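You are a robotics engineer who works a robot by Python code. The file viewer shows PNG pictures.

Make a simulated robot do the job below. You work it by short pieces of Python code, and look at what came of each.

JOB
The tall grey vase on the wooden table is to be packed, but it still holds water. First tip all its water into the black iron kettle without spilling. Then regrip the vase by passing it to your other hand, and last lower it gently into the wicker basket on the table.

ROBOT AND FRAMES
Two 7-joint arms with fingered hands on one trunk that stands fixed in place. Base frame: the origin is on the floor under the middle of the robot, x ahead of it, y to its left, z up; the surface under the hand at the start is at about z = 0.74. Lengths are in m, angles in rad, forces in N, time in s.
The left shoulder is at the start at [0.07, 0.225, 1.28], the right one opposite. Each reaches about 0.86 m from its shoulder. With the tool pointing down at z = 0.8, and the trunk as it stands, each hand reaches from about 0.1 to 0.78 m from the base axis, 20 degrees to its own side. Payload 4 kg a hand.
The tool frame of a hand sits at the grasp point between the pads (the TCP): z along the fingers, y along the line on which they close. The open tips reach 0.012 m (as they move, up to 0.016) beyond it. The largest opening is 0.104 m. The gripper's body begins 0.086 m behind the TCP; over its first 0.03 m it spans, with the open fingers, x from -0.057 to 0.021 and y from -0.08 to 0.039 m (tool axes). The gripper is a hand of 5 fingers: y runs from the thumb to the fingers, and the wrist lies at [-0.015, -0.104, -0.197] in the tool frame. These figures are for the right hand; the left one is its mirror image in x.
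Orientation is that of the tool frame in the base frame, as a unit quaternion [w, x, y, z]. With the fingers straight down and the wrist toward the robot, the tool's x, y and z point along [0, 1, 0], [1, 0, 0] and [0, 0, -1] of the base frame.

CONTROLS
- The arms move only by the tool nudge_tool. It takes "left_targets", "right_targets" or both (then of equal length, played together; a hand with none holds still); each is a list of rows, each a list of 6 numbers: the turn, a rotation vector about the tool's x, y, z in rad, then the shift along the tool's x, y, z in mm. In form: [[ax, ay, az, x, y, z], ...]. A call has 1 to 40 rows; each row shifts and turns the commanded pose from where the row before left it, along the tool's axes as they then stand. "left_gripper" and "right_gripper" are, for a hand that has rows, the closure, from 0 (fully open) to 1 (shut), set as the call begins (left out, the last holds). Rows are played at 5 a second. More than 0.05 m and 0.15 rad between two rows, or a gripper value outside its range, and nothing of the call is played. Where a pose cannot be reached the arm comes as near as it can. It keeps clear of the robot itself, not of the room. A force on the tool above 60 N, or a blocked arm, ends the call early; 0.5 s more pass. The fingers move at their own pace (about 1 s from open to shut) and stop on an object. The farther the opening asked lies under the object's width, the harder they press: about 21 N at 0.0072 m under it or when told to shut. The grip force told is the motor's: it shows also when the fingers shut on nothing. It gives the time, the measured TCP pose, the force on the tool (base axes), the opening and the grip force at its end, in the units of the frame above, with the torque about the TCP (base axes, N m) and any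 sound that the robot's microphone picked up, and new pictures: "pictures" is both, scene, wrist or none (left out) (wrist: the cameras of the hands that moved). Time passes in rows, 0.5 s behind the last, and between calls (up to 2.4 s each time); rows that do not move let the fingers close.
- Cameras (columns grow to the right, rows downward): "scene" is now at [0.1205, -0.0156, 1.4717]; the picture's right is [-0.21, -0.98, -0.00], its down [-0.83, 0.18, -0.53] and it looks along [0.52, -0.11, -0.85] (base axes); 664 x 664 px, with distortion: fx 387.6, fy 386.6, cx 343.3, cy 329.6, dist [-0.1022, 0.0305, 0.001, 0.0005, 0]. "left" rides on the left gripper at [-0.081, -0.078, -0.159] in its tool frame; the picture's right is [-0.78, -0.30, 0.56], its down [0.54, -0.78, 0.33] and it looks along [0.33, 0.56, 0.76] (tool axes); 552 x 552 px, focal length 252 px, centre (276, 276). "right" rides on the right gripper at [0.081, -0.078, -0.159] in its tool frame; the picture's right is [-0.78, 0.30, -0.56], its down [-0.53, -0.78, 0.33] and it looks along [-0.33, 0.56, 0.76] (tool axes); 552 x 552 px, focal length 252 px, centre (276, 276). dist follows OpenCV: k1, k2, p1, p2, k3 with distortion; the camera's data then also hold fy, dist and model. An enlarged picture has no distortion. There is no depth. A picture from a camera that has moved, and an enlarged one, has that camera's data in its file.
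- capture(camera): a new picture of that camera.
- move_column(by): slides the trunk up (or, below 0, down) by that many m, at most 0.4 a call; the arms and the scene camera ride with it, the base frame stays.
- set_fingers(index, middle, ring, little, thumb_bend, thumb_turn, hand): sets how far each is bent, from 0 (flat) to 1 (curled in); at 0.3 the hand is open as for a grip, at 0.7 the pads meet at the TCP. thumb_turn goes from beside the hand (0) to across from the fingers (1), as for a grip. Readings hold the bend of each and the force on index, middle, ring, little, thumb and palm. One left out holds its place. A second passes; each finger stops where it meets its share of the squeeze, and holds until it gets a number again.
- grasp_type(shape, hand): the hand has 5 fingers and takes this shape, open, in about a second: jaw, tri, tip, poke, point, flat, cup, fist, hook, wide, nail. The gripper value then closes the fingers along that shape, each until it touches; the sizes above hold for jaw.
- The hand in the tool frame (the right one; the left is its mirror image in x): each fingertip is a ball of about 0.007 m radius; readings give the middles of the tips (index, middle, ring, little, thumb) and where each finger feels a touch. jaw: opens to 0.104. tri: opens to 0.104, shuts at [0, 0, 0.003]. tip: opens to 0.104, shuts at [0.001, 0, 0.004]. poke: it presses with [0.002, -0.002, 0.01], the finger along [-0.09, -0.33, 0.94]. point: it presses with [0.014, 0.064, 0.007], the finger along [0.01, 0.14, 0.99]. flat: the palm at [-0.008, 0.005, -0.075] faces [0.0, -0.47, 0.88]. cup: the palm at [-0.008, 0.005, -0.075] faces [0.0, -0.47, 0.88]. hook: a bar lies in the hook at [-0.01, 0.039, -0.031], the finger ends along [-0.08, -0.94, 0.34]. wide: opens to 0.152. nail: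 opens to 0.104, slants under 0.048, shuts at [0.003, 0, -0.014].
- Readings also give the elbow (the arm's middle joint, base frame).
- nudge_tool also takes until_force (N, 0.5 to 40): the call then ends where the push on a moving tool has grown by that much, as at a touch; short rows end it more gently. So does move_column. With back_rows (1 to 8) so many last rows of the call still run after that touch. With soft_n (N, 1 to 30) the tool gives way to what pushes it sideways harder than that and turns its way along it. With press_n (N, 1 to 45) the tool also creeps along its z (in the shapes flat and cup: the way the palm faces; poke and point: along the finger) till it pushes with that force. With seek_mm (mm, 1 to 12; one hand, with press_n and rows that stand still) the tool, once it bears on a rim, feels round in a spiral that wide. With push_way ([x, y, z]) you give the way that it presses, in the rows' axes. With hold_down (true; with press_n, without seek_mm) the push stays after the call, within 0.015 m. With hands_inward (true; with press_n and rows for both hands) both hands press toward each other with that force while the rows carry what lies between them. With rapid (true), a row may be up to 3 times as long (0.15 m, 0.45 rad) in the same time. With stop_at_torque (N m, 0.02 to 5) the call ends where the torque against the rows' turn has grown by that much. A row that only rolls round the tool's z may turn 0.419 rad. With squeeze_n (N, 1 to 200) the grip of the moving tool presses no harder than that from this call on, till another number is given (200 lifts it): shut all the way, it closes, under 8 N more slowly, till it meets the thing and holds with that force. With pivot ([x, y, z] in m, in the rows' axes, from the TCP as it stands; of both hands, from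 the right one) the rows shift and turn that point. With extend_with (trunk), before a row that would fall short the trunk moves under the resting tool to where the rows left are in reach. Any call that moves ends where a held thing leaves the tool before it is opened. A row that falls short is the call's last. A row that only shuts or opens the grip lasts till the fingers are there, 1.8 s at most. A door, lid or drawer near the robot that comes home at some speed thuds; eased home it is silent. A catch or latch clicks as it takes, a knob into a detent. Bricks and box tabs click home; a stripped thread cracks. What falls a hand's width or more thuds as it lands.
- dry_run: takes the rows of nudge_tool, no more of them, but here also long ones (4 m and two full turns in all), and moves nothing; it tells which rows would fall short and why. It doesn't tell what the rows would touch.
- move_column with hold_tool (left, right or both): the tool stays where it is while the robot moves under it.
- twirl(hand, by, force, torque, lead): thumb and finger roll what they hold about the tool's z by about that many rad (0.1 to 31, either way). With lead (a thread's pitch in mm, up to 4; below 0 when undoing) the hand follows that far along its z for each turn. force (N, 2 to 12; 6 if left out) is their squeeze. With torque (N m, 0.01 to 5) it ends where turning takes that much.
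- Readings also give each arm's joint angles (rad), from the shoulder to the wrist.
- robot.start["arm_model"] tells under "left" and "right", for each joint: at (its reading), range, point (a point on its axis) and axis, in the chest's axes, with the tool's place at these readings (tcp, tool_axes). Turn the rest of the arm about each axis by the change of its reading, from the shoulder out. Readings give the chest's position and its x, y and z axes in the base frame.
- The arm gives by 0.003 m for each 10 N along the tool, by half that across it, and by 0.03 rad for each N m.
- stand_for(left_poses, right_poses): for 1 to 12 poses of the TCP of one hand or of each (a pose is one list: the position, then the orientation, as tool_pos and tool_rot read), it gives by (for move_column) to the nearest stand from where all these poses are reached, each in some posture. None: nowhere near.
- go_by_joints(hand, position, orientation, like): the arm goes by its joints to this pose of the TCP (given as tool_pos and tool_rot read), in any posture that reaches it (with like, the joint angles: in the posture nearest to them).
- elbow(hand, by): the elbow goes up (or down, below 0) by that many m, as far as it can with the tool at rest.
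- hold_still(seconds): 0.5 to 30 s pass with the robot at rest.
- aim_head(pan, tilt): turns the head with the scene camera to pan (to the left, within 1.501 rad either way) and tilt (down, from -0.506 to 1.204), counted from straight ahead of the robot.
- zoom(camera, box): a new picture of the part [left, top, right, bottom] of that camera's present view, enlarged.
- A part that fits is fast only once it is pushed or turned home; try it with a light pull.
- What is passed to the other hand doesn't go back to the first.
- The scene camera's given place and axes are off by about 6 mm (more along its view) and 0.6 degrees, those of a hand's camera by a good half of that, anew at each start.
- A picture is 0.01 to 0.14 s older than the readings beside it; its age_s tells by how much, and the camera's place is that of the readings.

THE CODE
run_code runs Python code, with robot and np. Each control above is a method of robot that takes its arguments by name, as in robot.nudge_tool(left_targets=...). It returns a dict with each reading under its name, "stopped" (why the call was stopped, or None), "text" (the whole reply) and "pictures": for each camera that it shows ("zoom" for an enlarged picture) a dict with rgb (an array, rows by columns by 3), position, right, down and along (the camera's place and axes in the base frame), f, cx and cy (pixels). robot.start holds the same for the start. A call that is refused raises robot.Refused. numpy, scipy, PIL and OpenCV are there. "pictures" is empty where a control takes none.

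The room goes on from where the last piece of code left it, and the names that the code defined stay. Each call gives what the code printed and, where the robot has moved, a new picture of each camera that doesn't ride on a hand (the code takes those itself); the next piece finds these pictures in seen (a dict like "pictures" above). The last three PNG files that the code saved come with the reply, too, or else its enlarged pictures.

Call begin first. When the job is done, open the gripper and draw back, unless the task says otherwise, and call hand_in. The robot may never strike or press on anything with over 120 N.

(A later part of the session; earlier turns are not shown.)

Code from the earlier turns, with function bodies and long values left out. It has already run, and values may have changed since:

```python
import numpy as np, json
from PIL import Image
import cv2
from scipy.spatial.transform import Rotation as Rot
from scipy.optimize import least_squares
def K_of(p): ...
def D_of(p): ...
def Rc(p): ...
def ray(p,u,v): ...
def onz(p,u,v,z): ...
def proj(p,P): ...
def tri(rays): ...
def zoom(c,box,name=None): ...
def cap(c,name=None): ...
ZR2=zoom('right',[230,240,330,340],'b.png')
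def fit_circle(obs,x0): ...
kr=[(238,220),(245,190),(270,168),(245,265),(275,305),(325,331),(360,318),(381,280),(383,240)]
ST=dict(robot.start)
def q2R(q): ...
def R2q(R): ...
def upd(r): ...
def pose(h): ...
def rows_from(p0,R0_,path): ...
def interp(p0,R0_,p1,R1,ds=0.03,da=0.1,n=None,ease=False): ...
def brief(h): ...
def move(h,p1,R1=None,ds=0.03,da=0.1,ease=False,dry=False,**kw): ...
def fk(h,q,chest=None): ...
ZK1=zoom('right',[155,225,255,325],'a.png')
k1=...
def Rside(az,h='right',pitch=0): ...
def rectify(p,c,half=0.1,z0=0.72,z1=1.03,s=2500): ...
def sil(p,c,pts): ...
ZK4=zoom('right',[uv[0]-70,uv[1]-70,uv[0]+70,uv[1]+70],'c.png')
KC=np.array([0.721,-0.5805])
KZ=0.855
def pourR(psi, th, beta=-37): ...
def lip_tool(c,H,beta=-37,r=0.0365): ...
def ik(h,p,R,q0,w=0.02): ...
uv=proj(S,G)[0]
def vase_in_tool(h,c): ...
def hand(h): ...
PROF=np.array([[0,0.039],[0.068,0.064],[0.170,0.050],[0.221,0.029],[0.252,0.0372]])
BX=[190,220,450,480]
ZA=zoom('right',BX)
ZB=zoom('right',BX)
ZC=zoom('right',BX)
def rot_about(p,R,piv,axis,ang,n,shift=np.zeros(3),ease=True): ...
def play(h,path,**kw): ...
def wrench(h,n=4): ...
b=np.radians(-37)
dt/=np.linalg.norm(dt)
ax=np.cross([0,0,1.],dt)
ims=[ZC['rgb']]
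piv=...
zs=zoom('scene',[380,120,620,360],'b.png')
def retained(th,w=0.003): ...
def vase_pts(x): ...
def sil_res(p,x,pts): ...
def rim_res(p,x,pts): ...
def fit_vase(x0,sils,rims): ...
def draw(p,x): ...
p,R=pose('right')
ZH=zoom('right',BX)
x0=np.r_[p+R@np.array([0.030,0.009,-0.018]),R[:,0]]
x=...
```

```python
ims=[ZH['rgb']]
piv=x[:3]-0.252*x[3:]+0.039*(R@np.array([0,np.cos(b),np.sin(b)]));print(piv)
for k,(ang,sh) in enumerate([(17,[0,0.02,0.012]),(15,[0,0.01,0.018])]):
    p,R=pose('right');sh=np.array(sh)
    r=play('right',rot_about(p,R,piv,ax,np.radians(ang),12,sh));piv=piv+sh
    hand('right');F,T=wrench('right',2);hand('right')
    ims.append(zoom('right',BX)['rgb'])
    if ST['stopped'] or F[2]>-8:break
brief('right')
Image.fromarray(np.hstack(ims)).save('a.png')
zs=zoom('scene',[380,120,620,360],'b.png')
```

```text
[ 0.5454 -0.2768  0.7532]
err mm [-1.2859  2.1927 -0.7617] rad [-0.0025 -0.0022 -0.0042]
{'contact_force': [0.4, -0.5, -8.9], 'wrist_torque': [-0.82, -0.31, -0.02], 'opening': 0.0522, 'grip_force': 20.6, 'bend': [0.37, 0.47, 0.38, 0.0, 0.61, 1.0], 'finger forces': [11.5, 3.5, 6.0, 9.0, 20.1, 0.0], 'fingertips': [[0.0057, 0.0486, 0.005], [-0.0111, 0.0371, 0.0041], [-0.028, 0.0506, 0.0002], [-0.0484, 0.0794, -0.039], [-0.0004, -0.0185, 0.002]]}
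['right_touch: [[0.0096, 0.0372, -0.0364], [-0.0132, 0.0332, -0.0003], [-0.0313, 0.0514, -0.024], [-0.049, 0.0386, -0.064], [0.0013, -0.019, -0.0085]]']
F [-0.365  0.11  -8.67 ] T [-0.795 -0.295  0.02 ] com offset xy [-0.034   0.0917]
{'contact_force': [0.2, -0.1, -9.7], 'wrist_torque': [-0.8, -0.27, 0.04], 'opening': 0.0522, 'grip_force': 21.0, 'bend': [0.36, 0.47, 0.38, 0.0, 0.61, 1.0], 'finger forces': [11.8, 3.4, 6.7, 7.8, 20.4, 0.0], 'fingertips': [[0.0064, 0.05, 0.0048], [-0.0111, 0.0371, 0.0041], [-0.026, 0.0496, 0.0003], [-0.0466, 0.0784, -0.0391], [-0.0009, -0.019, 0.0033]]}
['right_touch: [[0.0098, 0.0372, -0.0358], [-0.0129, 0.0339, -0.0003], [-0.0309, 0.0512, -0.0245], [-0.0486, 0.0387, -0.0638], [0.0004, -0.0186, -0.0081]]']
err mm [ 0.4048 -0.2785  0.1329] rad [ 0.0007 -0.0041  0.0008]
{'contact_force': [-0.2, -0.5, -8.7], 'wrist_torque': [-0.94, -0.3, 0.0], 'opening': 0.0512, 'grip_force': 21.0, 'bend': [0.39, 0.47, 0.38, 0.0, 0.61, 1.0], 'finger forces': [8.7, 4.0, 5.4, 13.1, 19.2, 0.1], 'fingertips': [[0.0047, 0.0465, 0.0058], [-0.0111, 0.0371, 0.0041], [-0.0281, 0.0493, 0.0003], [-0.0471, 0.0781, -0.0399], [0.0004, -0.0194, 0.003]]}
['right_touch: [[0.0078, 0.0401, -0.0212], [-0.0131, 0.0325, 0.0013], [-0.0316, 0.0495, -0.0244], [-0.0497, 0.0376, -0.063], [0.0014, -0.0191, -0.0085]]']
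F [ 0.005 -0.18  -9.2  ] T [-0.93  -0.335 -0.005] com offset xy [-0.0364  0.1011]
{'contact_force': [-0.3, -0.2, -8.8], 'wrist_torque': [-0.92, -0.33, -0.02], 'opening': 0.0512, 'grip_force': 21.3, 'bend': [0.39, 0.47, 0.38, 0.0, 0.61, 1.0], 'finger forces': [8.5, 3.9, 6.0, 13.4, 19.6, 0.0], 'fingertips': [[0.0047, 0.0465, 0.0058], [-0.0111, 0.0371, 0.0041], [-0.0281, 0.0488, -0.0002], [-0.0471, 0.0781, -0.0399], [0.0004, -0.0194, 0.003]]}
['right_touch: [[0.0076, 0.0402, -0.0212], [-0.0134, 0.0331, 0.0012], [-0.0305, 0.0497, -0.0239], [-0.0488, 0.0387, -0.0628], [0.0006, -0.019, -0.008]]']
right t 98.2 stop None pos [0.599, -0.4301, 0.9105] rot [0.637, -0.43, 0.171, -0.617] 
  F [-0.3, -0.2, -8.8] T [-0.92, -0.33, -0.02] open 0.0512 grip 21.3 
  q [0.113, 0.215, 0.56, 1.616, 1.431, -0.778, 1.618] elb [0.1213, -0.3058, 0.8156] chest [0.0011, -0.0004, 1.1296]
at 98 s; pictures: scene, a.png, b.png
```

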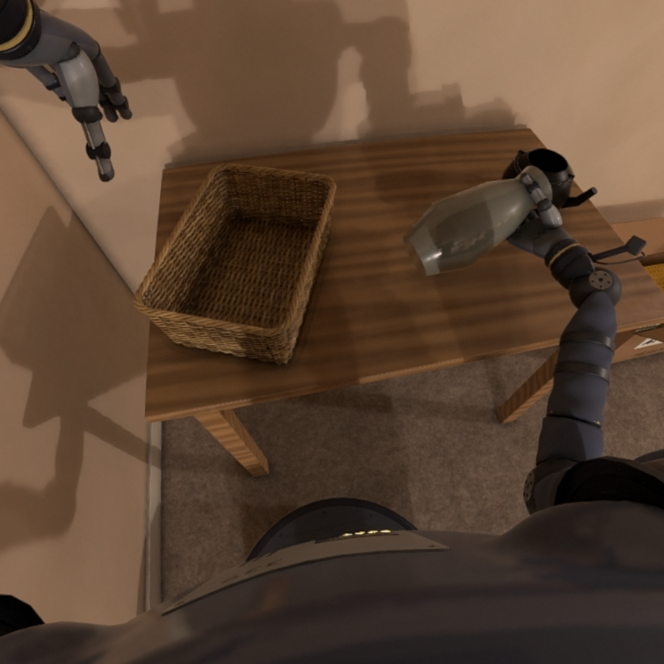

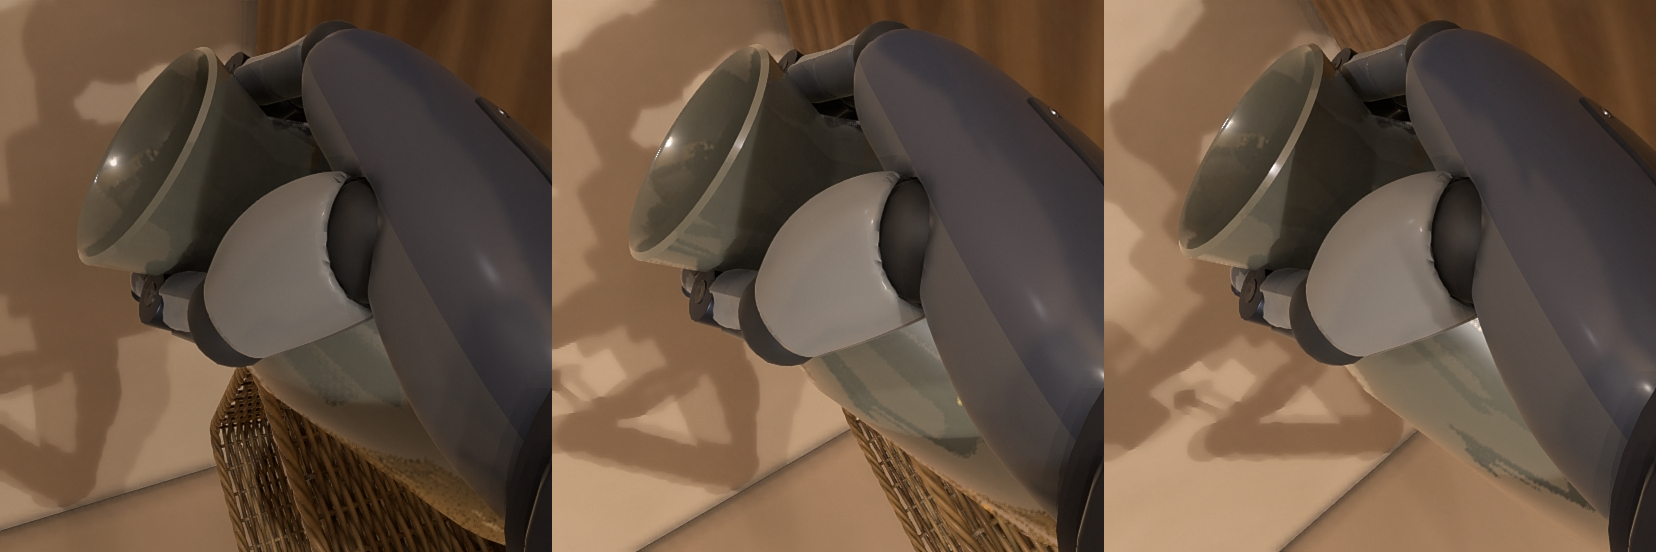

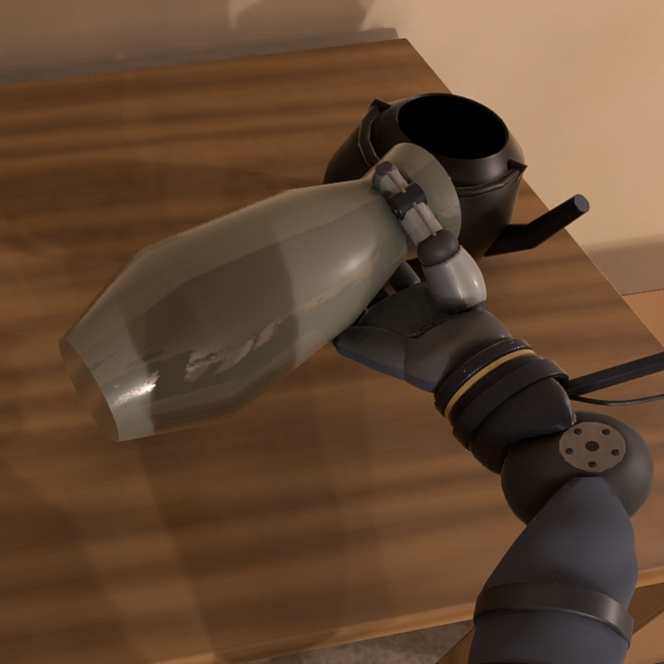

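```python
p,R=pose('right');ZH=zoom('right',BX)
x0=np.r_[p+R@np.array([0.030,0.003,-0.021]),R[:,0]]
x=fit_vase(x0,[(zs,[(400,143),(290,189),(220,216),(143,248),(60,340),(80,393),(118,441),(235,413),(300,363),(445,168),(461,210)]),(ZH,[(255,380),(340,452),(430,508),(490,541)])],
 [(ZH,[(205,44),(160,77),(113,138),(83,202),(75,245),(92,259),(138,225),(184,162),(211,98),(218,60)])])
ct=R.T@(x[:3]-p);at=R.T@x[3:];at/=np.linalg.norm(at)
print('rim',x[:3],'axis',x[3:],'tool',ct,at)
Image.fromarray(draw(ZH,x)).save('a.png')
def vstate(p,R):
    a=R@at;g=np.array([0,0,-1.])+a[2]*a;g/=np.linalg.norm(g)
    return np.degrees(np.arccos(a[2])),np.degrees(np.arctan2(a[1],a[0])),p+R@ct+0.036*g
print(vstate(p,R))
Rref=R.copy();th0,ps0,_=vstate(p,R)
def vpose(th,ps,L):
    d=np.array([np.cos(np.radians(ps0)),np.sin(np.radians(ps0)),0]);axx=np.cross([0,0,1.],d)
    R=Rot.from_rotvec([0,0,np.radians(ps-ps0)]).as_matrix()@Rot.from_rotvec(axx*np.radians(th-th0)).as_matrix()@Rref
    return np.array(L)-vstate(np.zeros(3),R)[2],R
PS=-98
dP=np.array([np.cos(np.radians(PS)),np.sin(np.radians(PS)),0])
def lipz(th): return np.interp(th,[70,75,90,105,125],[0.928,0.922,0.905,0.897,0.89])
def lipat(th,back=0.012,dz=0): return np.r_[KC,lipz(th)+dz]-back*dP
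pa=interp(p,R,p+np.array([0,0,0.08]),R,n=4)
pa+=interp(*pa[-1],*vpose(70,PS,lipat(70,dz=0.03)),n=8)
pa+=[vpose(t,PS,lipat(t)) for t in range(70,136,5)]
r=robot.dry_run(right_targets=rows_from(p,R,pa));print(r['text'])
q=np.array(ST['right_joint angles'])
for pp,RR in pa[::2]:
    q,e=ik('right',pp,RR,q);print(pp,q.round(2),round(e,3))
```

```text
res 5.6231040323733845 1.7488110693811096
rim [ 0.5918 -0.4677  0.9046] axis [ 0.1832 -0.9245  0.3343] tool [ 0.0319  0.0048 -0.0214] [ 0.9997 -0.0159  0.017 ]
(np.float64(70.46987698917098), np.float64(-78.79345473596166), array([ 0.5942, -0.4795,  0.8706]))
every row is in reach
right fingertips at the last pose, as now bent (base frame): [[0.769, -0.57, 0.923], [0.764, -0.563, 0.939], [0.771, -0.543, 0.943], [0.764, -0.495, 0.925], [0.724, -0.598, 0.962]]
[ 0.599  -0.4301  0.9305] [ 0.12  0.23  0.55  1.66  1.38 -0.78  1.71] 0.0
[ 0.599  -0.4301  0.9705] [ 0.14  0.27  0.55  1.75  1.28 -0.81  1.87] 0.0
[ 0.6171 -0.4417  0.9914] [ 0.21  0.28  0.54  1.73  1.19 -0.81  1.95] 0.0
[ 0.6532 -0.465   0.9931] [ 0.32  0.29  0.51  1.6   1.09 -0.74  1.96] 0.0
[ 0.6893 -0.4883  0.9949] [ 0.44  0.29  0.49  1.46  1.01 -0.66  1.95] 0.0
[ 0.7255 -0.5116  0.9966] [ 0.56  0.29  0.47  1.29  0.95 -0.56  1.93] 0.0
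[ 0.7435 -0.5232  0.9675] [ 0.6   0.3   0.45  1.13  1.07 -0.45  1.76] 0.001
[ 0.7425 -0.5307  0.9635] [ 0.61  0.27  0.5   1.12  1.07 -0.48  1.88] 0.0
[ 0.7413 -0.5395  0.9585] [ 0.63  0.25  0.55  1.1   1.07 -0.5   2.  ] 0.0
[ 0.7399 -0.5491  0.9578] [ 0.65  0.23  0.6   1.1   1.04 -0.54  2.15] 0.0
[ 0.7385 -0.5594  0.9563] [ 0.67  0.22  0.65  1.1   1.02 -0.57  2.3 ] 0.0
[ 0.737  -0.5701  0.9538] [ 0.7   0.21  0.69  1.09  1.   -0.61  2.44] 0.0
[ 0.7355 -0.5808  0.9512] [ 0.73  0.21  0.74  1.07  0.98 -0.64  2.59] 0.0
at 98 s; pictures: scene, a.png
```

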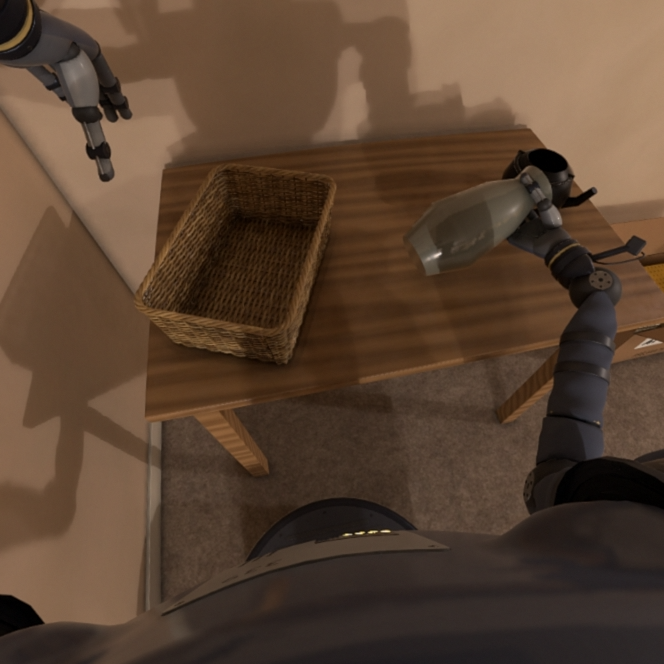

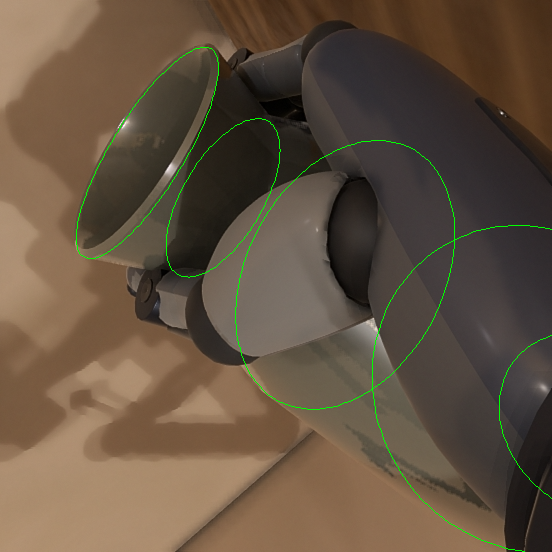

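```python
p,R=pose('right');th,ps,L=vstate(p,R)
r=play('right',interp(p,R,*vpose(68,ps,L+np.array([0,0,0.09])),n=14,ease=True))
p,R=pose('right')
r=play('right',interp(p,R,*vpose(68,PS,lipat(70,dz=0.03)),n=26,ease=True))
hand('right');brief('right');print(vstate(*pose('right')))
r=upd(robot.aim_head(pan=-0.68,tilt=0.5))
RH=cap('right','a.png')
def zoomat(c,P,half,name=None):
    pp=cap(c);u,v=proj(pp,P)[0];n=pp['rgb'].shape[0]
    u=np.clip(u,half,n-half);v=np.clip(v,half,n-half)
    return zoom(c,[u-half,v-half,u+half,v+half],name)
zs=zoomat('scene',np.r_[KC,0.9],75,'b.png')
zr=zoomat('right',np.r_[KC,0.9],130,'c.png')
```

```text
err mm [-0.0746 -0.3423  0.2854] rad [ 0.0096  0.001  -0.0019]
err mm [-0.1295 -0.7137  0.01  ] rad [-0.0013  0.003  -0.0006]
{'contact_force': [0.2, 0.7, -9.3], 'wrist_torque': [-0.96, 0.02, -0.01], 'opening': 0.0511, 'grip_force': 20.8, 'bend': [0.39, 0.47, 0.38, 0.0, 0.61, 1.0], 'finger forces': [9.0, 4.3, 7.6, 10.4, 18.5, 0.1], 'fingertips': [[0.0047, 0.0465, 0.0058], [-0.0119, 0.0374, 0.0041], [-0.0289, 0.05, 0.0001], [-0.0471, 0.0781, -0.0399], [-0.0009, -0.0186, 0.0034]]}
['right_touch: [[0.0085, 0.0409, -0.0223], [-0.0137, 0.0343, 0.0], [-0.0308, 0.0512, -0.0245], [-0.0496, 0.0383, -0.0636], [0.0001, -0.0194, -0.0082]]']
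right t 107.3 stop None pos [0.7436, -0.5226, 0.9958] rot [-0.515, 0.41, -0.227, 0.718] 
  F [0.2, 0.7, -9.3] T [-0.96, 0.02, -0.01] open 0.0511 grip 20.8 
  q [0.616, 0.316, 0.433, 1.19, 0.929, -0.49, 1.895] elb [0.2676, -0.3335, 0.8878] chest [0.0015, -0.0006, 1.1297]
(np.float64(67.90309430900486), np.float64(-97.9677642859861), array([ 0.7225, -0.5694,  0.9581]))
at 109 s; pictures: scene, a.png, b.png, c.png
```

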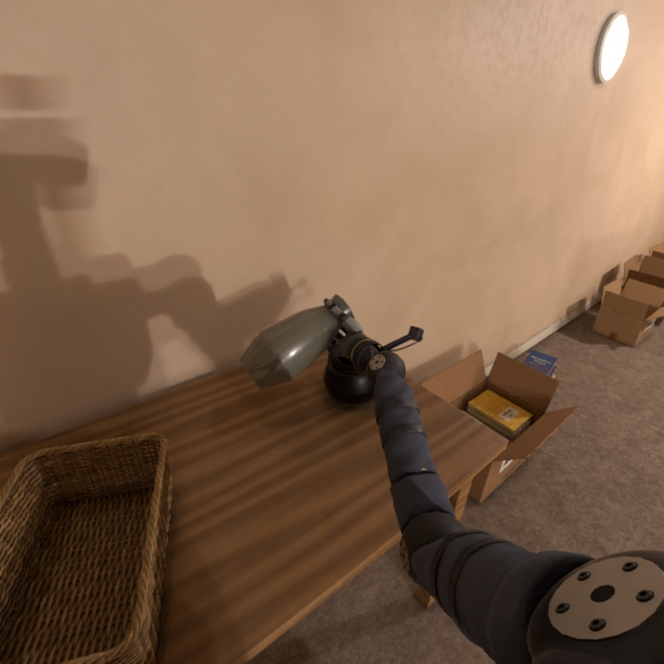

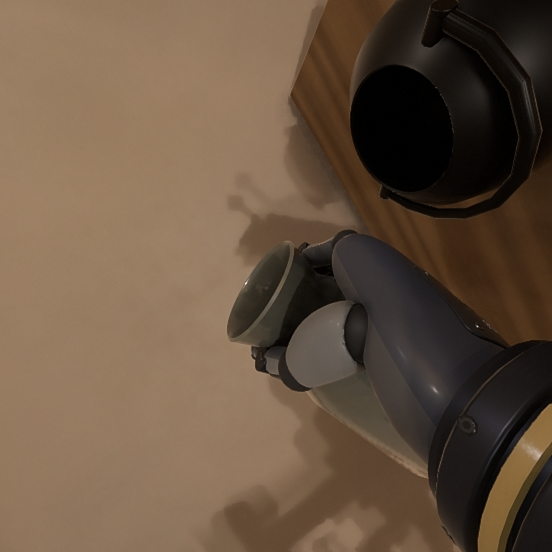

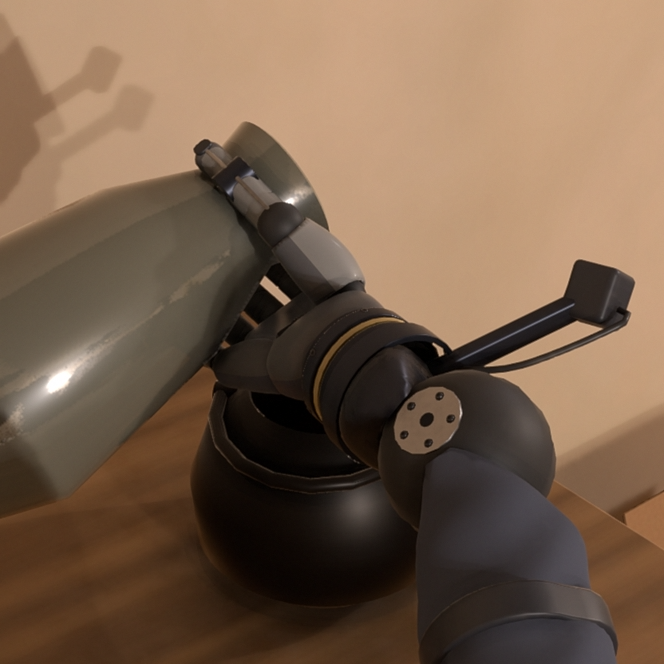

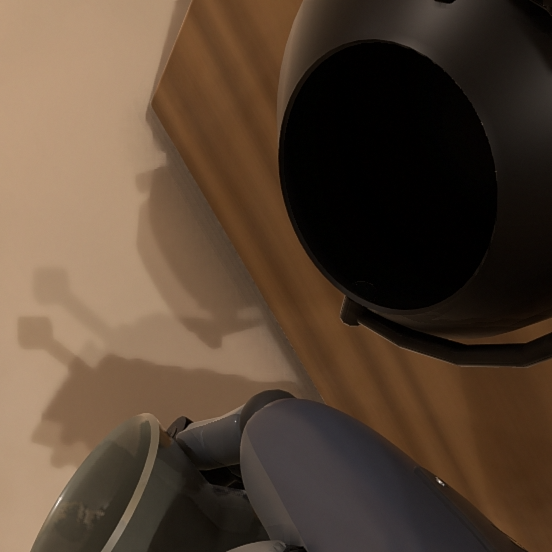

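```python
k5=[(279,160),(286,110),(318,60),(375,40),(430,60),(475,108),(497,175),(489,245),(458,290),(408,310),(350,293),(302,238)]
print(fit_circle([(zr,k5),(ZK1,k1),(ZR2,kr),(ZK4,[(273,62),(108,269)])],[.72,-.58,.855,.04]))
print(fit_circle([(zr,k5)]*3+[(ZK4,[(273,62),(108,269)])],[.72,-.58,.855,.04]))
def sideview(p,s=3000,gain=1.6):
    a=np.arange(-0.11,0.08,1/s);zs_=np.arange(1.0,0.81,-1/s);A,Z=np.meshgrid(a,zs_)
    P=np.r_[KC,0]+A[...,None]*dP+Z[...,None]*np.array([0,0,1.])
    uv=proj(p,P.reshape(-1,3)).reshape(A.shape+(2,)).astype(np.float32)
    im=cv2.remap(p['rgb'],uv[...,0],uv[...,1],cv2.INTER_CUBIC)
    im=(255*(im/255.)**(1/gain)).astype(np.uint8)
    for zz in np.arange(0.82,1.0,0.02):
        v=int((1.0-zz)*s);cv2.line(im,(0,v),(15,v),(255,255,0),1);cv2.putText(im,'%.2f'%zz,(18,v+4),0,0.4,(255,255,0),1)
    for aa in (-0.041,0,0.041): cv2.circle(im,(int((aa+0.11)*s),int((1.0-KZ)*s)),2,(0,255,0),-1)
    L=vstate(*pose('right'))[2];cv2.circle(im,(int(((L[:2]-KC)@dP[:2]+0.11)*s),int((1.0-L[2])*s)),2,(255,0,0),-1)
    return im
Image.fromarray(sideview(RH)).save('a.png')
```

```text
(array([ 0.7225, -0.582 ,  0.8553,  0.0421]), np.float64(0.004686282104478537))
(array([ 0.727 , -0.585 ,  0.8532,  0.0429]), np.float64(0.0022940994526430766))
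at 109 s; pictures: a.png
```

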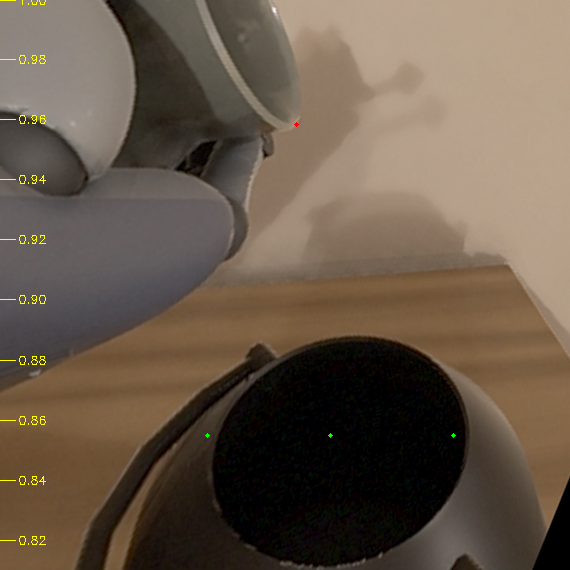

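```python
KC=np.array([0.7235,-0.5835])
def lipz(th): return np.interp(th,[70,75,90,105,125],[0.93,0.924,0.907,0.898,0.892])
p,R=pose('right')
r=play('right',interp(p,R,*vpose(72,PS,lipat(72)),n=10,ease=True),until_force=4)
print(ST['stopped'],vstate(*pose('right')))
r=play('right',[vpose(t,PS,lipat(t)) for t in np.linspace(72,78,11)[1:]],until_force=4)
print(ST['stopped'],vstate(*pose('right')));hand('right')
r=upd(robot.hold_still(seconds=2));print(ST['right_mean force'])
RH=cap('right','a.png')
Image.fromarray(sideview(zoom('right',[230,90,480,340]))).save('b.png')
zs=zoomat('scene',np.r_[KC,0.88],75,'c.png')
```

```text
err mm [1.454  1.0154 0.3696] rad [-0.0007 -0.0011  0.001 ]
None (np.float64(71.96635592298458), np.float64(-97.9648494799639), array([ 0.7267, -0.5706,  0.928 ]))
err mm [-0.7122  0.3249  0.6395] rad [-0.0059 -0.0014  0.0001]
None (np.float64(77.67822640640121), np.float64(-98.02392867530769), array([ 0.7244, -0.5715,  0.9214]))
{'contact_force': [-1.4, 0.5, -10.5], 'wrist_torque': [-1.03, 0.0, 0.0], 'opening': 0.0509, 'grip_force': 21.2, 'bend': [0.39, 0.47, 0.38, 0.0, 0.61, 1.0], 'finger forces': [8.5, 3.8, 7.6, 13.4, 19.8, 0.0], 'fingertips': [[0.0047, 0.0465, 0.0058], [-0.0114, 0.0369, 0.004], [-0.0285, 0.0501, 0.0], [-0.0469, 0.0786, -0.0395], [-0.0006, -0.0173, 0.002]]}
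['right_touch: [[0.0074, 0.0405, -0.0216], [-0.0125, 0.0331, 0.0], [-0.032, 0.0512, -0.0235], [-0.0486, 0.0377, -0.0629], [0.0012, -0.0186, -0.0086]]']
[0.07, -0.05, -8.88]
at 115 s; pictures: scene, a.png, b.png, c.png
```

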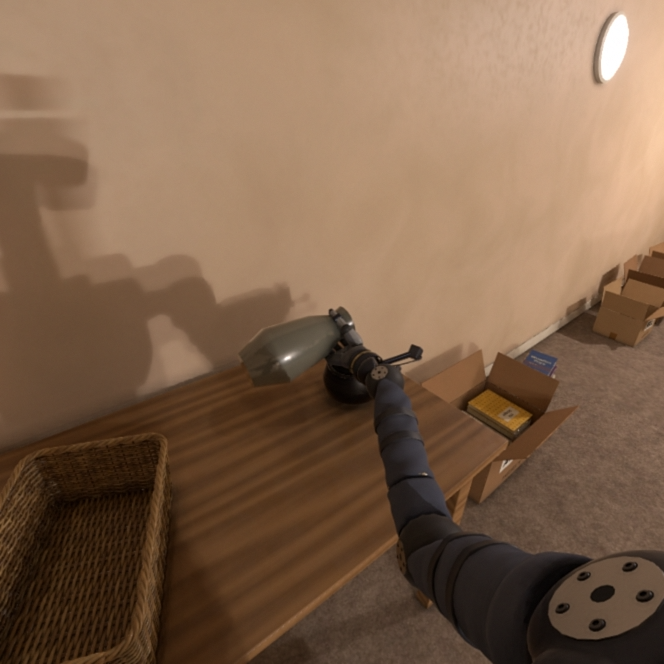

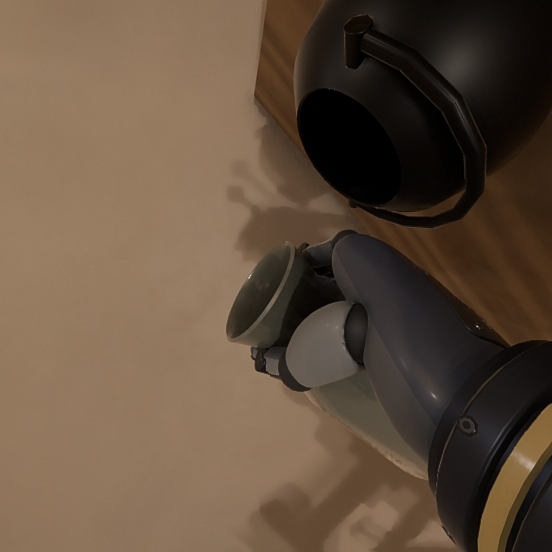

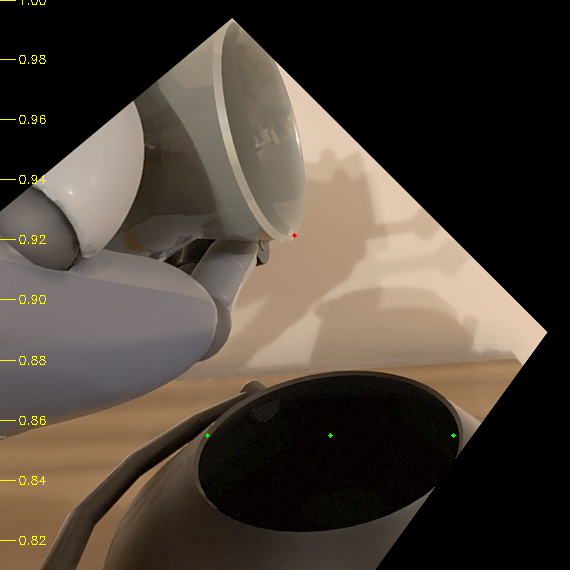

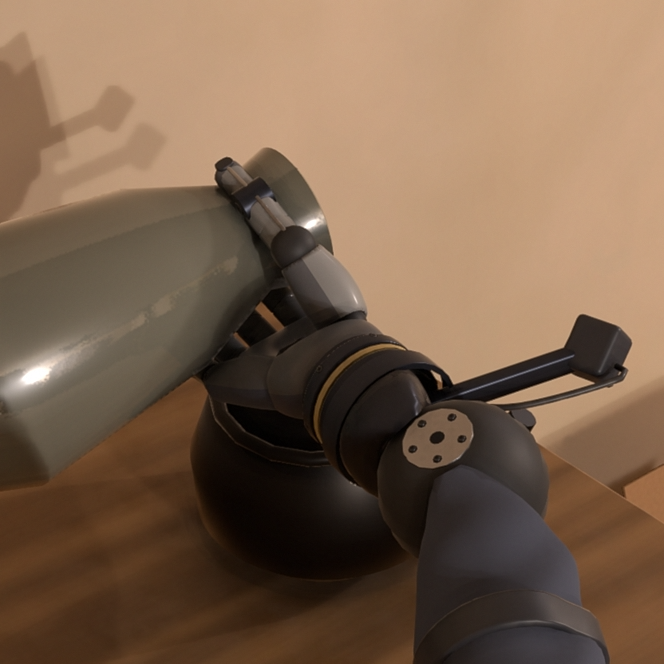

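```python
TH=78.;LOG=[]
CMD=vpose(TH,PS,lipat(TH))
def step(to,n,back=0.012,hold=3):
    global TH,CMD
    path=[vpose(t,PS,lipat(t,back)) for t in np.linspace(TH,to,n+1)[1:]]
    rows=rows_from(*CMD,path)+[[0]*6]*hold
    r=upd(robot.nudge_tool(right_targets=rows));TH=to;CMD=path[-1]
    sv=sideview(zoom('right',[200,90,450,340]))
    th,ps,L=vstate(*pose('right'))
    extra=[l for l in r['text'].split('\n') if 'sound' in l or 'hear' in l]
    print('t',ST['t'],'th %.1f'%th,'lip',L,'F',ST.get('right_mean force'),'T',ST['right_wrist_torque'],ST['stopped'],extra,ST['right_finger forces'])
    LOG.append(sv);return sv
def streamy(sv):
    # bluish / changed pixels in the strip between lip and mouth
    v0=int((1-0.905)*3000);v1=int((1-0.885)*3000);s=sv[v0:v1,280:400].astype(float).mean(0).mean(1)
    return np.abs(s-np.convolve(np.pad(s,15,'edge'),np.ones(31)/31,'valid')).max()
def sheet(ims,name,cols=3):
    ims=[i[90:520,150:520] for i in ims]
    while len(ims)%cols:ims.append(np.zeros_like(ims[0]))
    Image.fromarray(np.vstack([np.hstack(ims[i:i+cols]) for i in range(0,len(ims),cols)])).save(name)
for k in range(6):
    sv=step(TH+1.5,4);print(streamy(sv))
    if ST['stopped'] or ST['right_wrist_torque'][0]>-0.93 or streamy(sv)>12:break
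sheet(LOG,'a.png')
```

```text
t 117.0 th 79.7 lip [ 0.7247 -0.5714  0.9194] F [0.01, -0.28, -8.78] T [-1.08, 0.03, 0.03] None [] [7.9, 4.0, 6.5, 14.0, 18.7, 0.0]
5.762559492332116
t 118.5 th 80.6 lip [ 0.7267 -0.5728  0.9175] F [-0.08, -0.03, -8.84] T [-1.08, 0.04, 0.01] None [] [9.5, 3.8, 7.9, 10.6, 19.0, 0.0]
4.689229684470291
t 120.0 th 82.4 lip [ 0.7258 -0.5733  0.9152] F [0.23, -0.13, -8.5] T [-1.03, 0.02, 0.0] None [] [10.1, 4.1, 7.1, 11.0, 19.3, 0.0]
4.357659086902885
t 121.7 th 84.2 lip [ 0.7252 -0.5725  0.9133] F [-0.11, 0.16, -8.96] T [-1.05, 0.02, -0.02] None [] [13.4, 3.4, 8.6, 9.1, 20.9, 0.1]
2.8789000528820736
t 123.9 th 85.6 lip [ 0.7257 -0.5729  0.9122] F [0.09, -0.36, -8.65] T [-1.07, 0.01, 0.01] None [] [12.3, 2.9, 7.6, 10.4, 19.9, 0.0]
2.9795522651154442
t 126.1 th 87.1 lip [ 0.7272 -0.5714  0.91  ] F [-0.05, -0.13, -8.83] T [-0.96, -0.03, -0.02] None [] [9.9, 3.3, 9.4, 8.9, 18.9, 0.0]
3.0038780186849294
at 126 s; pictures: scene, a.png
```

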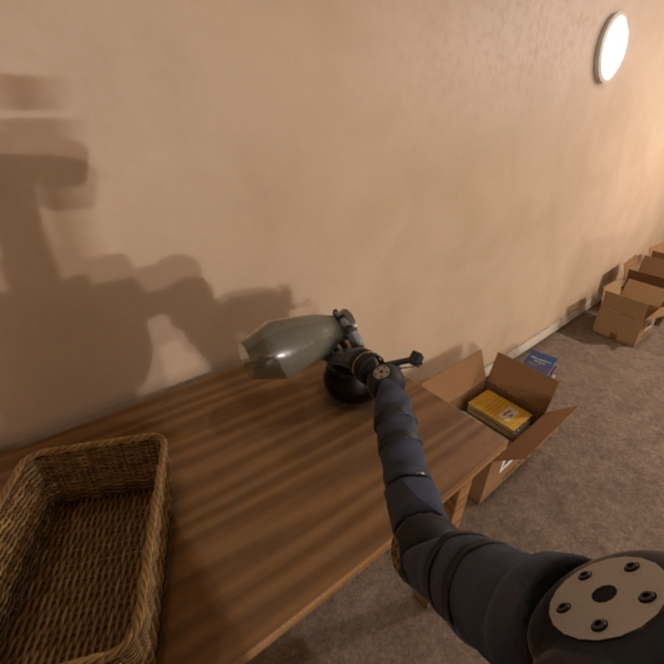

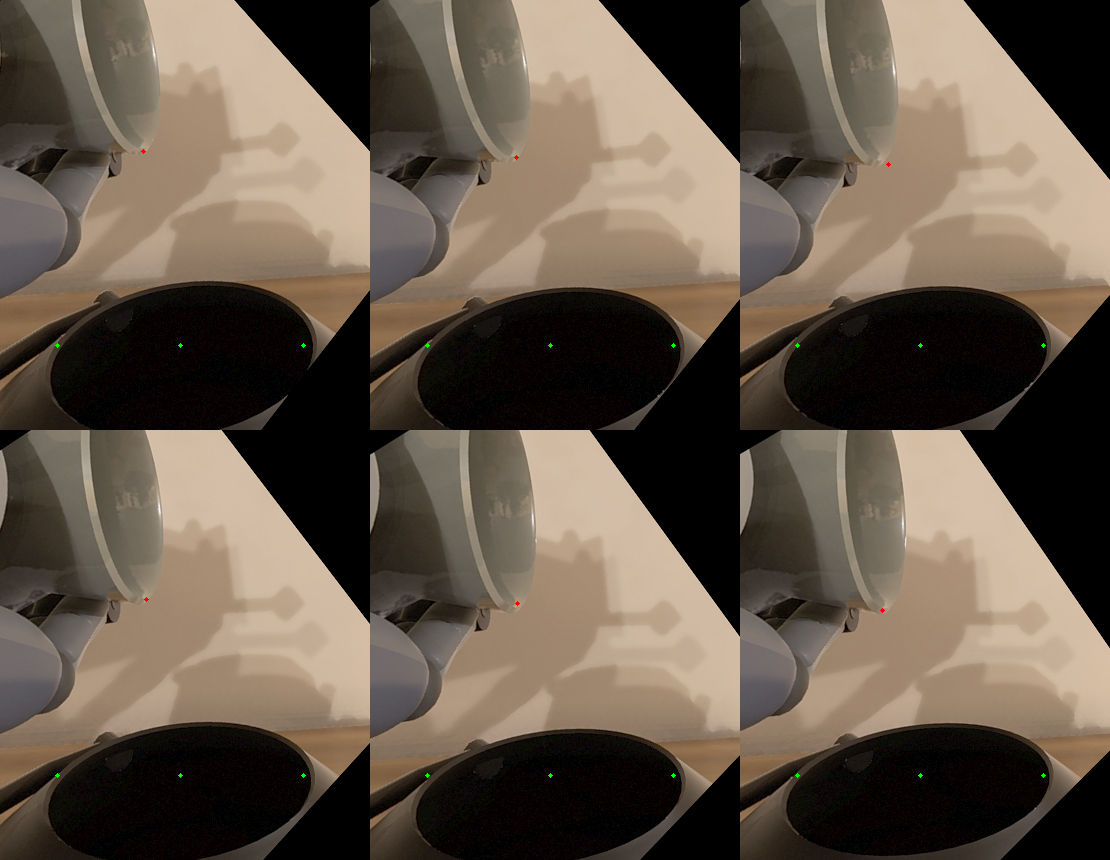

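```python
LOG=[]
for k in range(6):
    sv=step(TH+1.2,4);print(streamy(sv))
    if ST['stopped'] or streamy(sv)>12:break
sheet(LOG,'a.png')
```

```text
t 129.4 th 88.0 lip [ 0.7244 -0.5727  0.9109] F [-0.18, -0.06, -8.91] T [-1.04, 0.0, -0.01] None [] [8.0, 3.9, 8.6, 11.6, 18.7, 0.1]
2.870615194782289
t 131.0 th 89.1 lip [ 0.7257 -0.5742  0.9086] F [0.0, -0.25, -8.82] T [-1.03, -0.03, -0.02] None [] [8.3, 3.8, 8.5, 11.5, 18.6, 0.0]
3.382866208355381
t 132.5 th 90.7 lip [ 0.7254 -0.5735  0.9089] F [-0.07, -0.13, -9.26] T [-1.01, 0.01, 0.01] None [] [8.5, 4.0, 8.6, 11.3, 18.4, 0.1]
3.1073506081438893
t 134.3 th 92.0 lip [ 0.7239 -0.5718  0.906 ] F [0.04, -0.09, -8.89] T [-1.0, 0.0, 0.02] None [] [8.0, 3.3, 8.1, 11.8, 19.5, 0.0]
4.253657676714283
t 136.6 th 92.8 lip [ 0.7251 -0.5723  0.9057] F [-0.42, -0.13, -8.6] T [-1.0, 0.0, -0.03] None [] [8.6, 3.8, 8.5, 9.6, 18.1, 0.0]
4.484399788471734
t 138.8 th 94.3 lip [ 0.7264 -0.5713  0.9051] F [0.32, -0.05, -8.44] T [-1.0, 0.0, 0.03] None [] [11.4, 3.6, 11.0, 7.4, 23.8, 0.1]
4.797461660497078
at 139 s; pictures: scene, a.png
```

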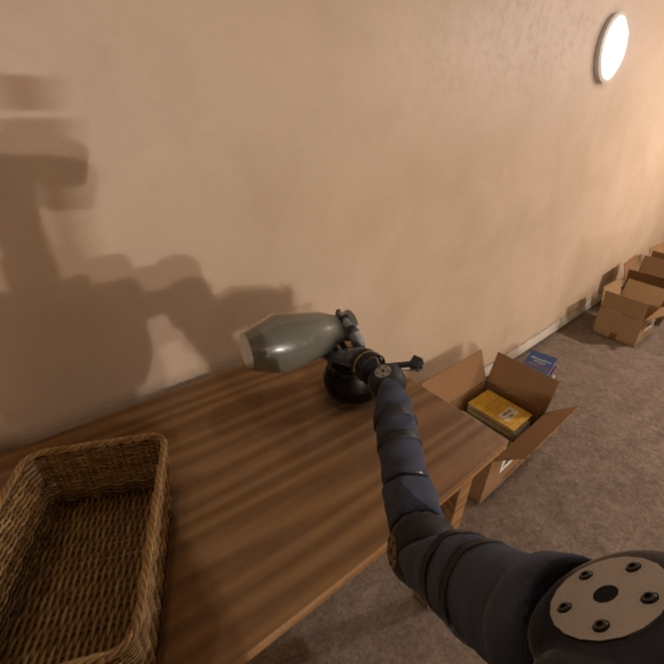

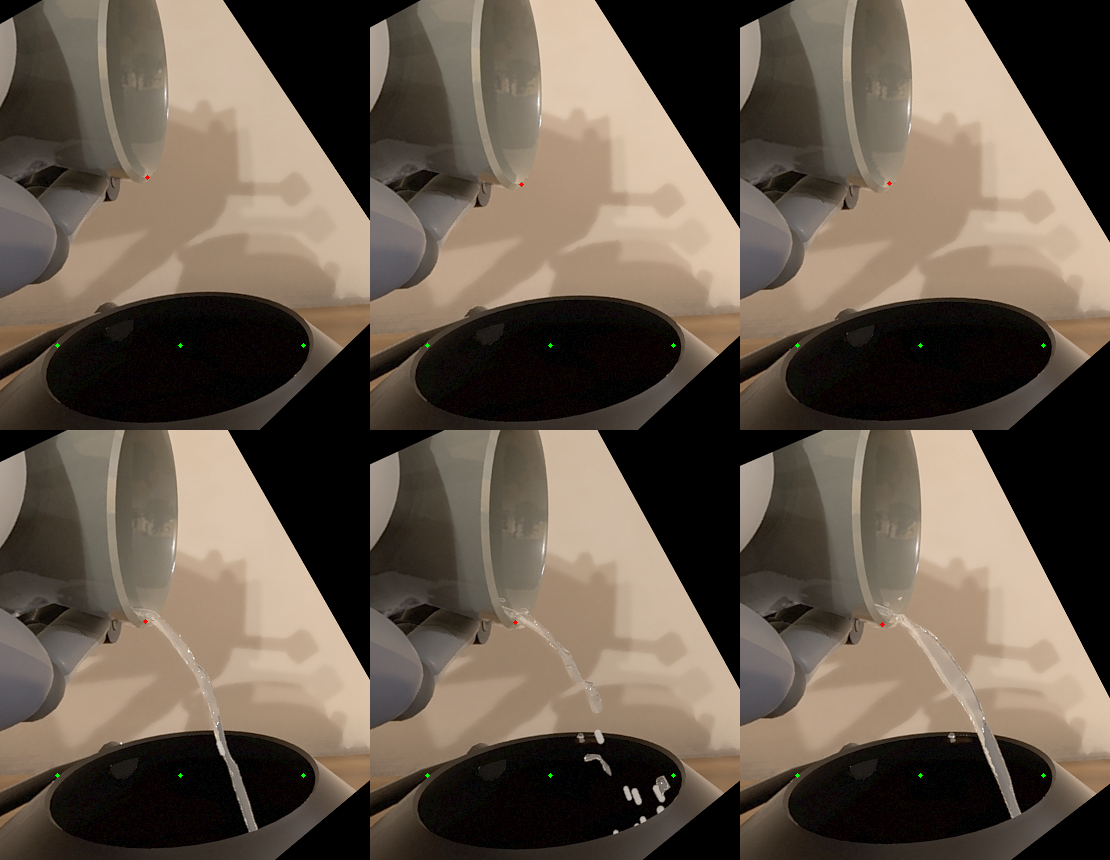

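```python
def lipz(th): return np.interp(th,[90,95,105,125],[0.900,0.897,0.892,0.886])
LOG=[]
sv=step(TH,5,back=0.026)
for k in range(2):
    sv=step(TH+0.8,4,back=0.026,hold=2)
    if ST['stopped']:break
sheet(LOG,'a.png')
zr=zoomat('right',np.r_[KC,0.87],110,'b.png')
zs=zoomat('scene',np.r_[KC,0.85],75,'c.png')
```

```text
t 143.2 th 94.3 lip [ 0.7275 -0.5583  0.8981] F [0.01, 0.04, -8.33] T [-0.99, -0.03, -0.03] None [] [11.2, 3.8, 11.0, 7.9, 24.0, 0.1]
t 145.8 th 95.1 lip [ 0.7275 -0.5581  0.8983] F [-0.15, 0.3, -8.12] T [-1.0, 0.01, -0.02] None [] [11.3, 3.8, 10.9, 7.9, 23.8, 0.1]
t 147.9 th 95.8 lip [ 0.7281 -0.5588  0.8971] F [-0.1, -0.16, -8.3] T [-0.96, 0.01, -0.01] None [] [11.5, 3.9, 10.7, 7.8, 23.7, 0.0]
at 150 s; pictures: scene, a.png, b.png, c.png
```

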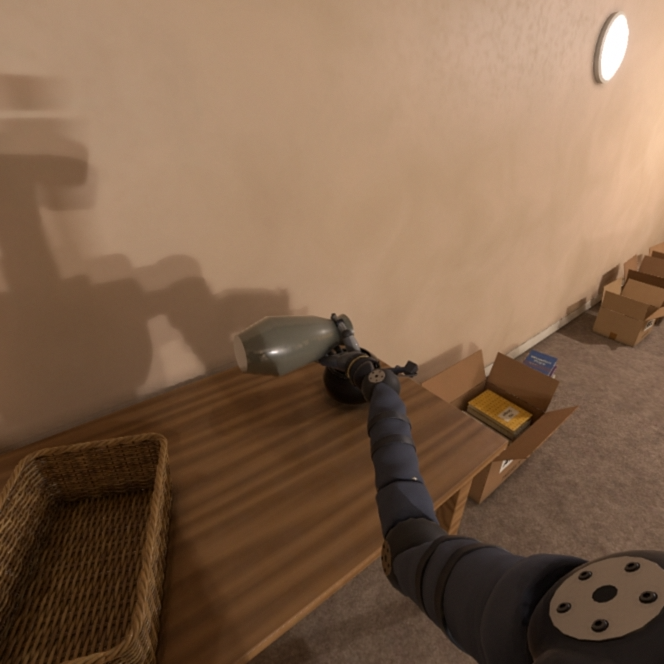

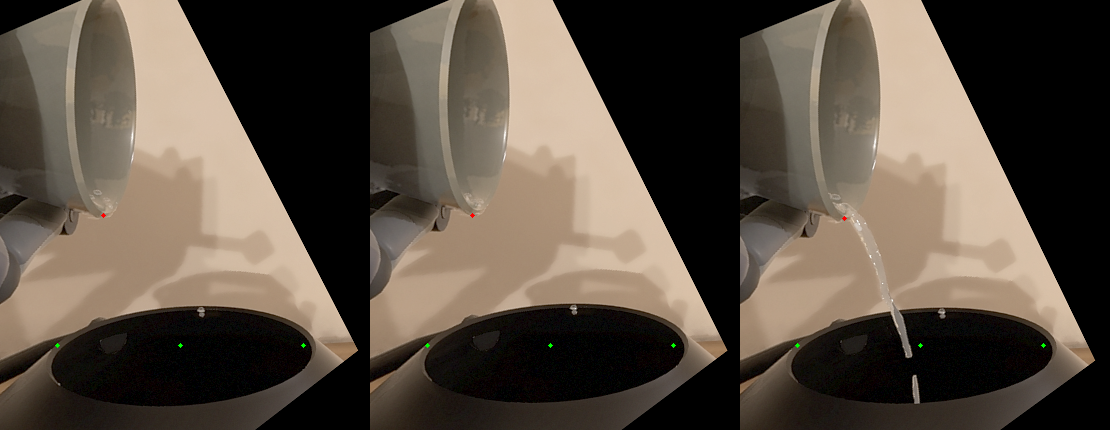

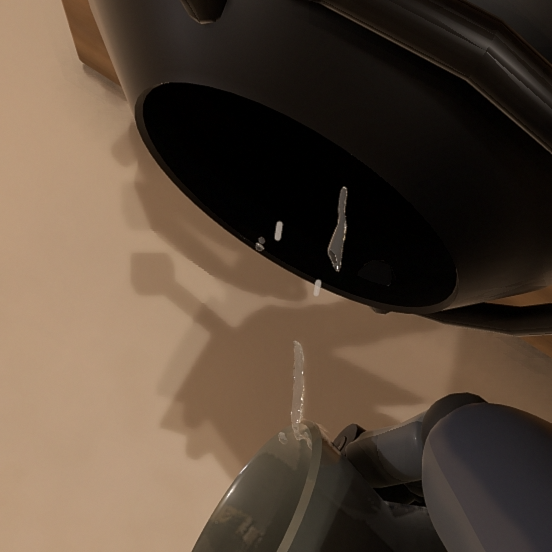

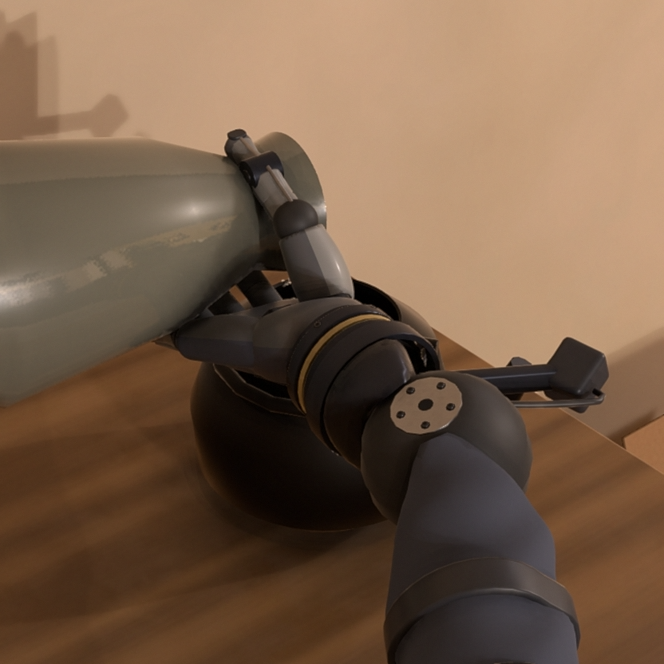

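```python
LOG=[]
for k in range(9):
    sv=step(TH+1.0,5,back=0.023,hold=2)
    if ST['stopped']:break
sheet(LOG,'a.png')
```

```text
t 153.6 th 96.7 lip [ 0.7266 -0.5629  0.897 ] F [0.01, -0.21, -8.18] T [-0.94, 0.04, 0.02] None [] [11.6, 3.7, 10.8, 7.9, 23.8, 0.0]
t 155.9 th 97.8 lip [ 0.7261 -0.5614  0.8965] F [0.13, 0.07, -7.65] T [-0.91, -0.01, -0.02] None [] [11.7, 4.0, 10.4, 7.8, 23.6, 0.0]
t 158.1 th 98.9 lip [ 0.7267 -0.5609  0.8956] F [0.53, -0.31, -7.53] T [-0.87, 0.03, 0.02] None [] [11.9, 3.9, 10.3, 7.5, 23.5, 0.0]
t 161.0 th 99.7 lip [ 0.7262 -0.5615  0.8956] F [-0.1, 0.31, -6.9] T [-0.83, 0.02, 0.01] None [] [12.3, 3.9, 9.9, 7.0, 23.4, 0.1]
t 163.2 th 100.9 lip [ 0.7268 -0.5616  0.8943] F [-0.02, 0.03, -7.04] T [-0.8, -0.01, -0.01] None [] [12.5, 4.0, 9.8, 6.8, 23.2, 0.1]
t 165.4 th 102.1 lip [ 0.7275 -0.5631  0.8941] F [-0.15, -0.26, -6.75] T [-0.78, 0.01, -0.01] None [] [12.7, 4.0, 9.7, 6.6, 23.1, 0.0]
t 167.6 th 103.2 lip [ 0.7281 -0.5625  0.8943] F [-0.42, 0.19, -6.3] T [-0.8, 0.0, 0.02] None [] [12.7, 3.9, 9.4, 6.3, 23.1, 0.0]
t 170.1 th 103.8 lip [ 0.7258 -0.5621  0.8927] F [-0.01, -0.06, -6.39] T [-0.71, -0.02, -0.02] None [] [12.8, 4.0, 9.4, 6.2, 23.0, 0.0]
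t 172.3 th 104.9 lip [ 0.7282 -0.5608  0.8914] F [-0.18, -0.16, -6.21] T [-0.73, -0.01, 0.02] None [] [12.8, 4.0, 9.3, 6.0, 22.9, 0.0]
at 172 s; pictures: scene, a.png
```

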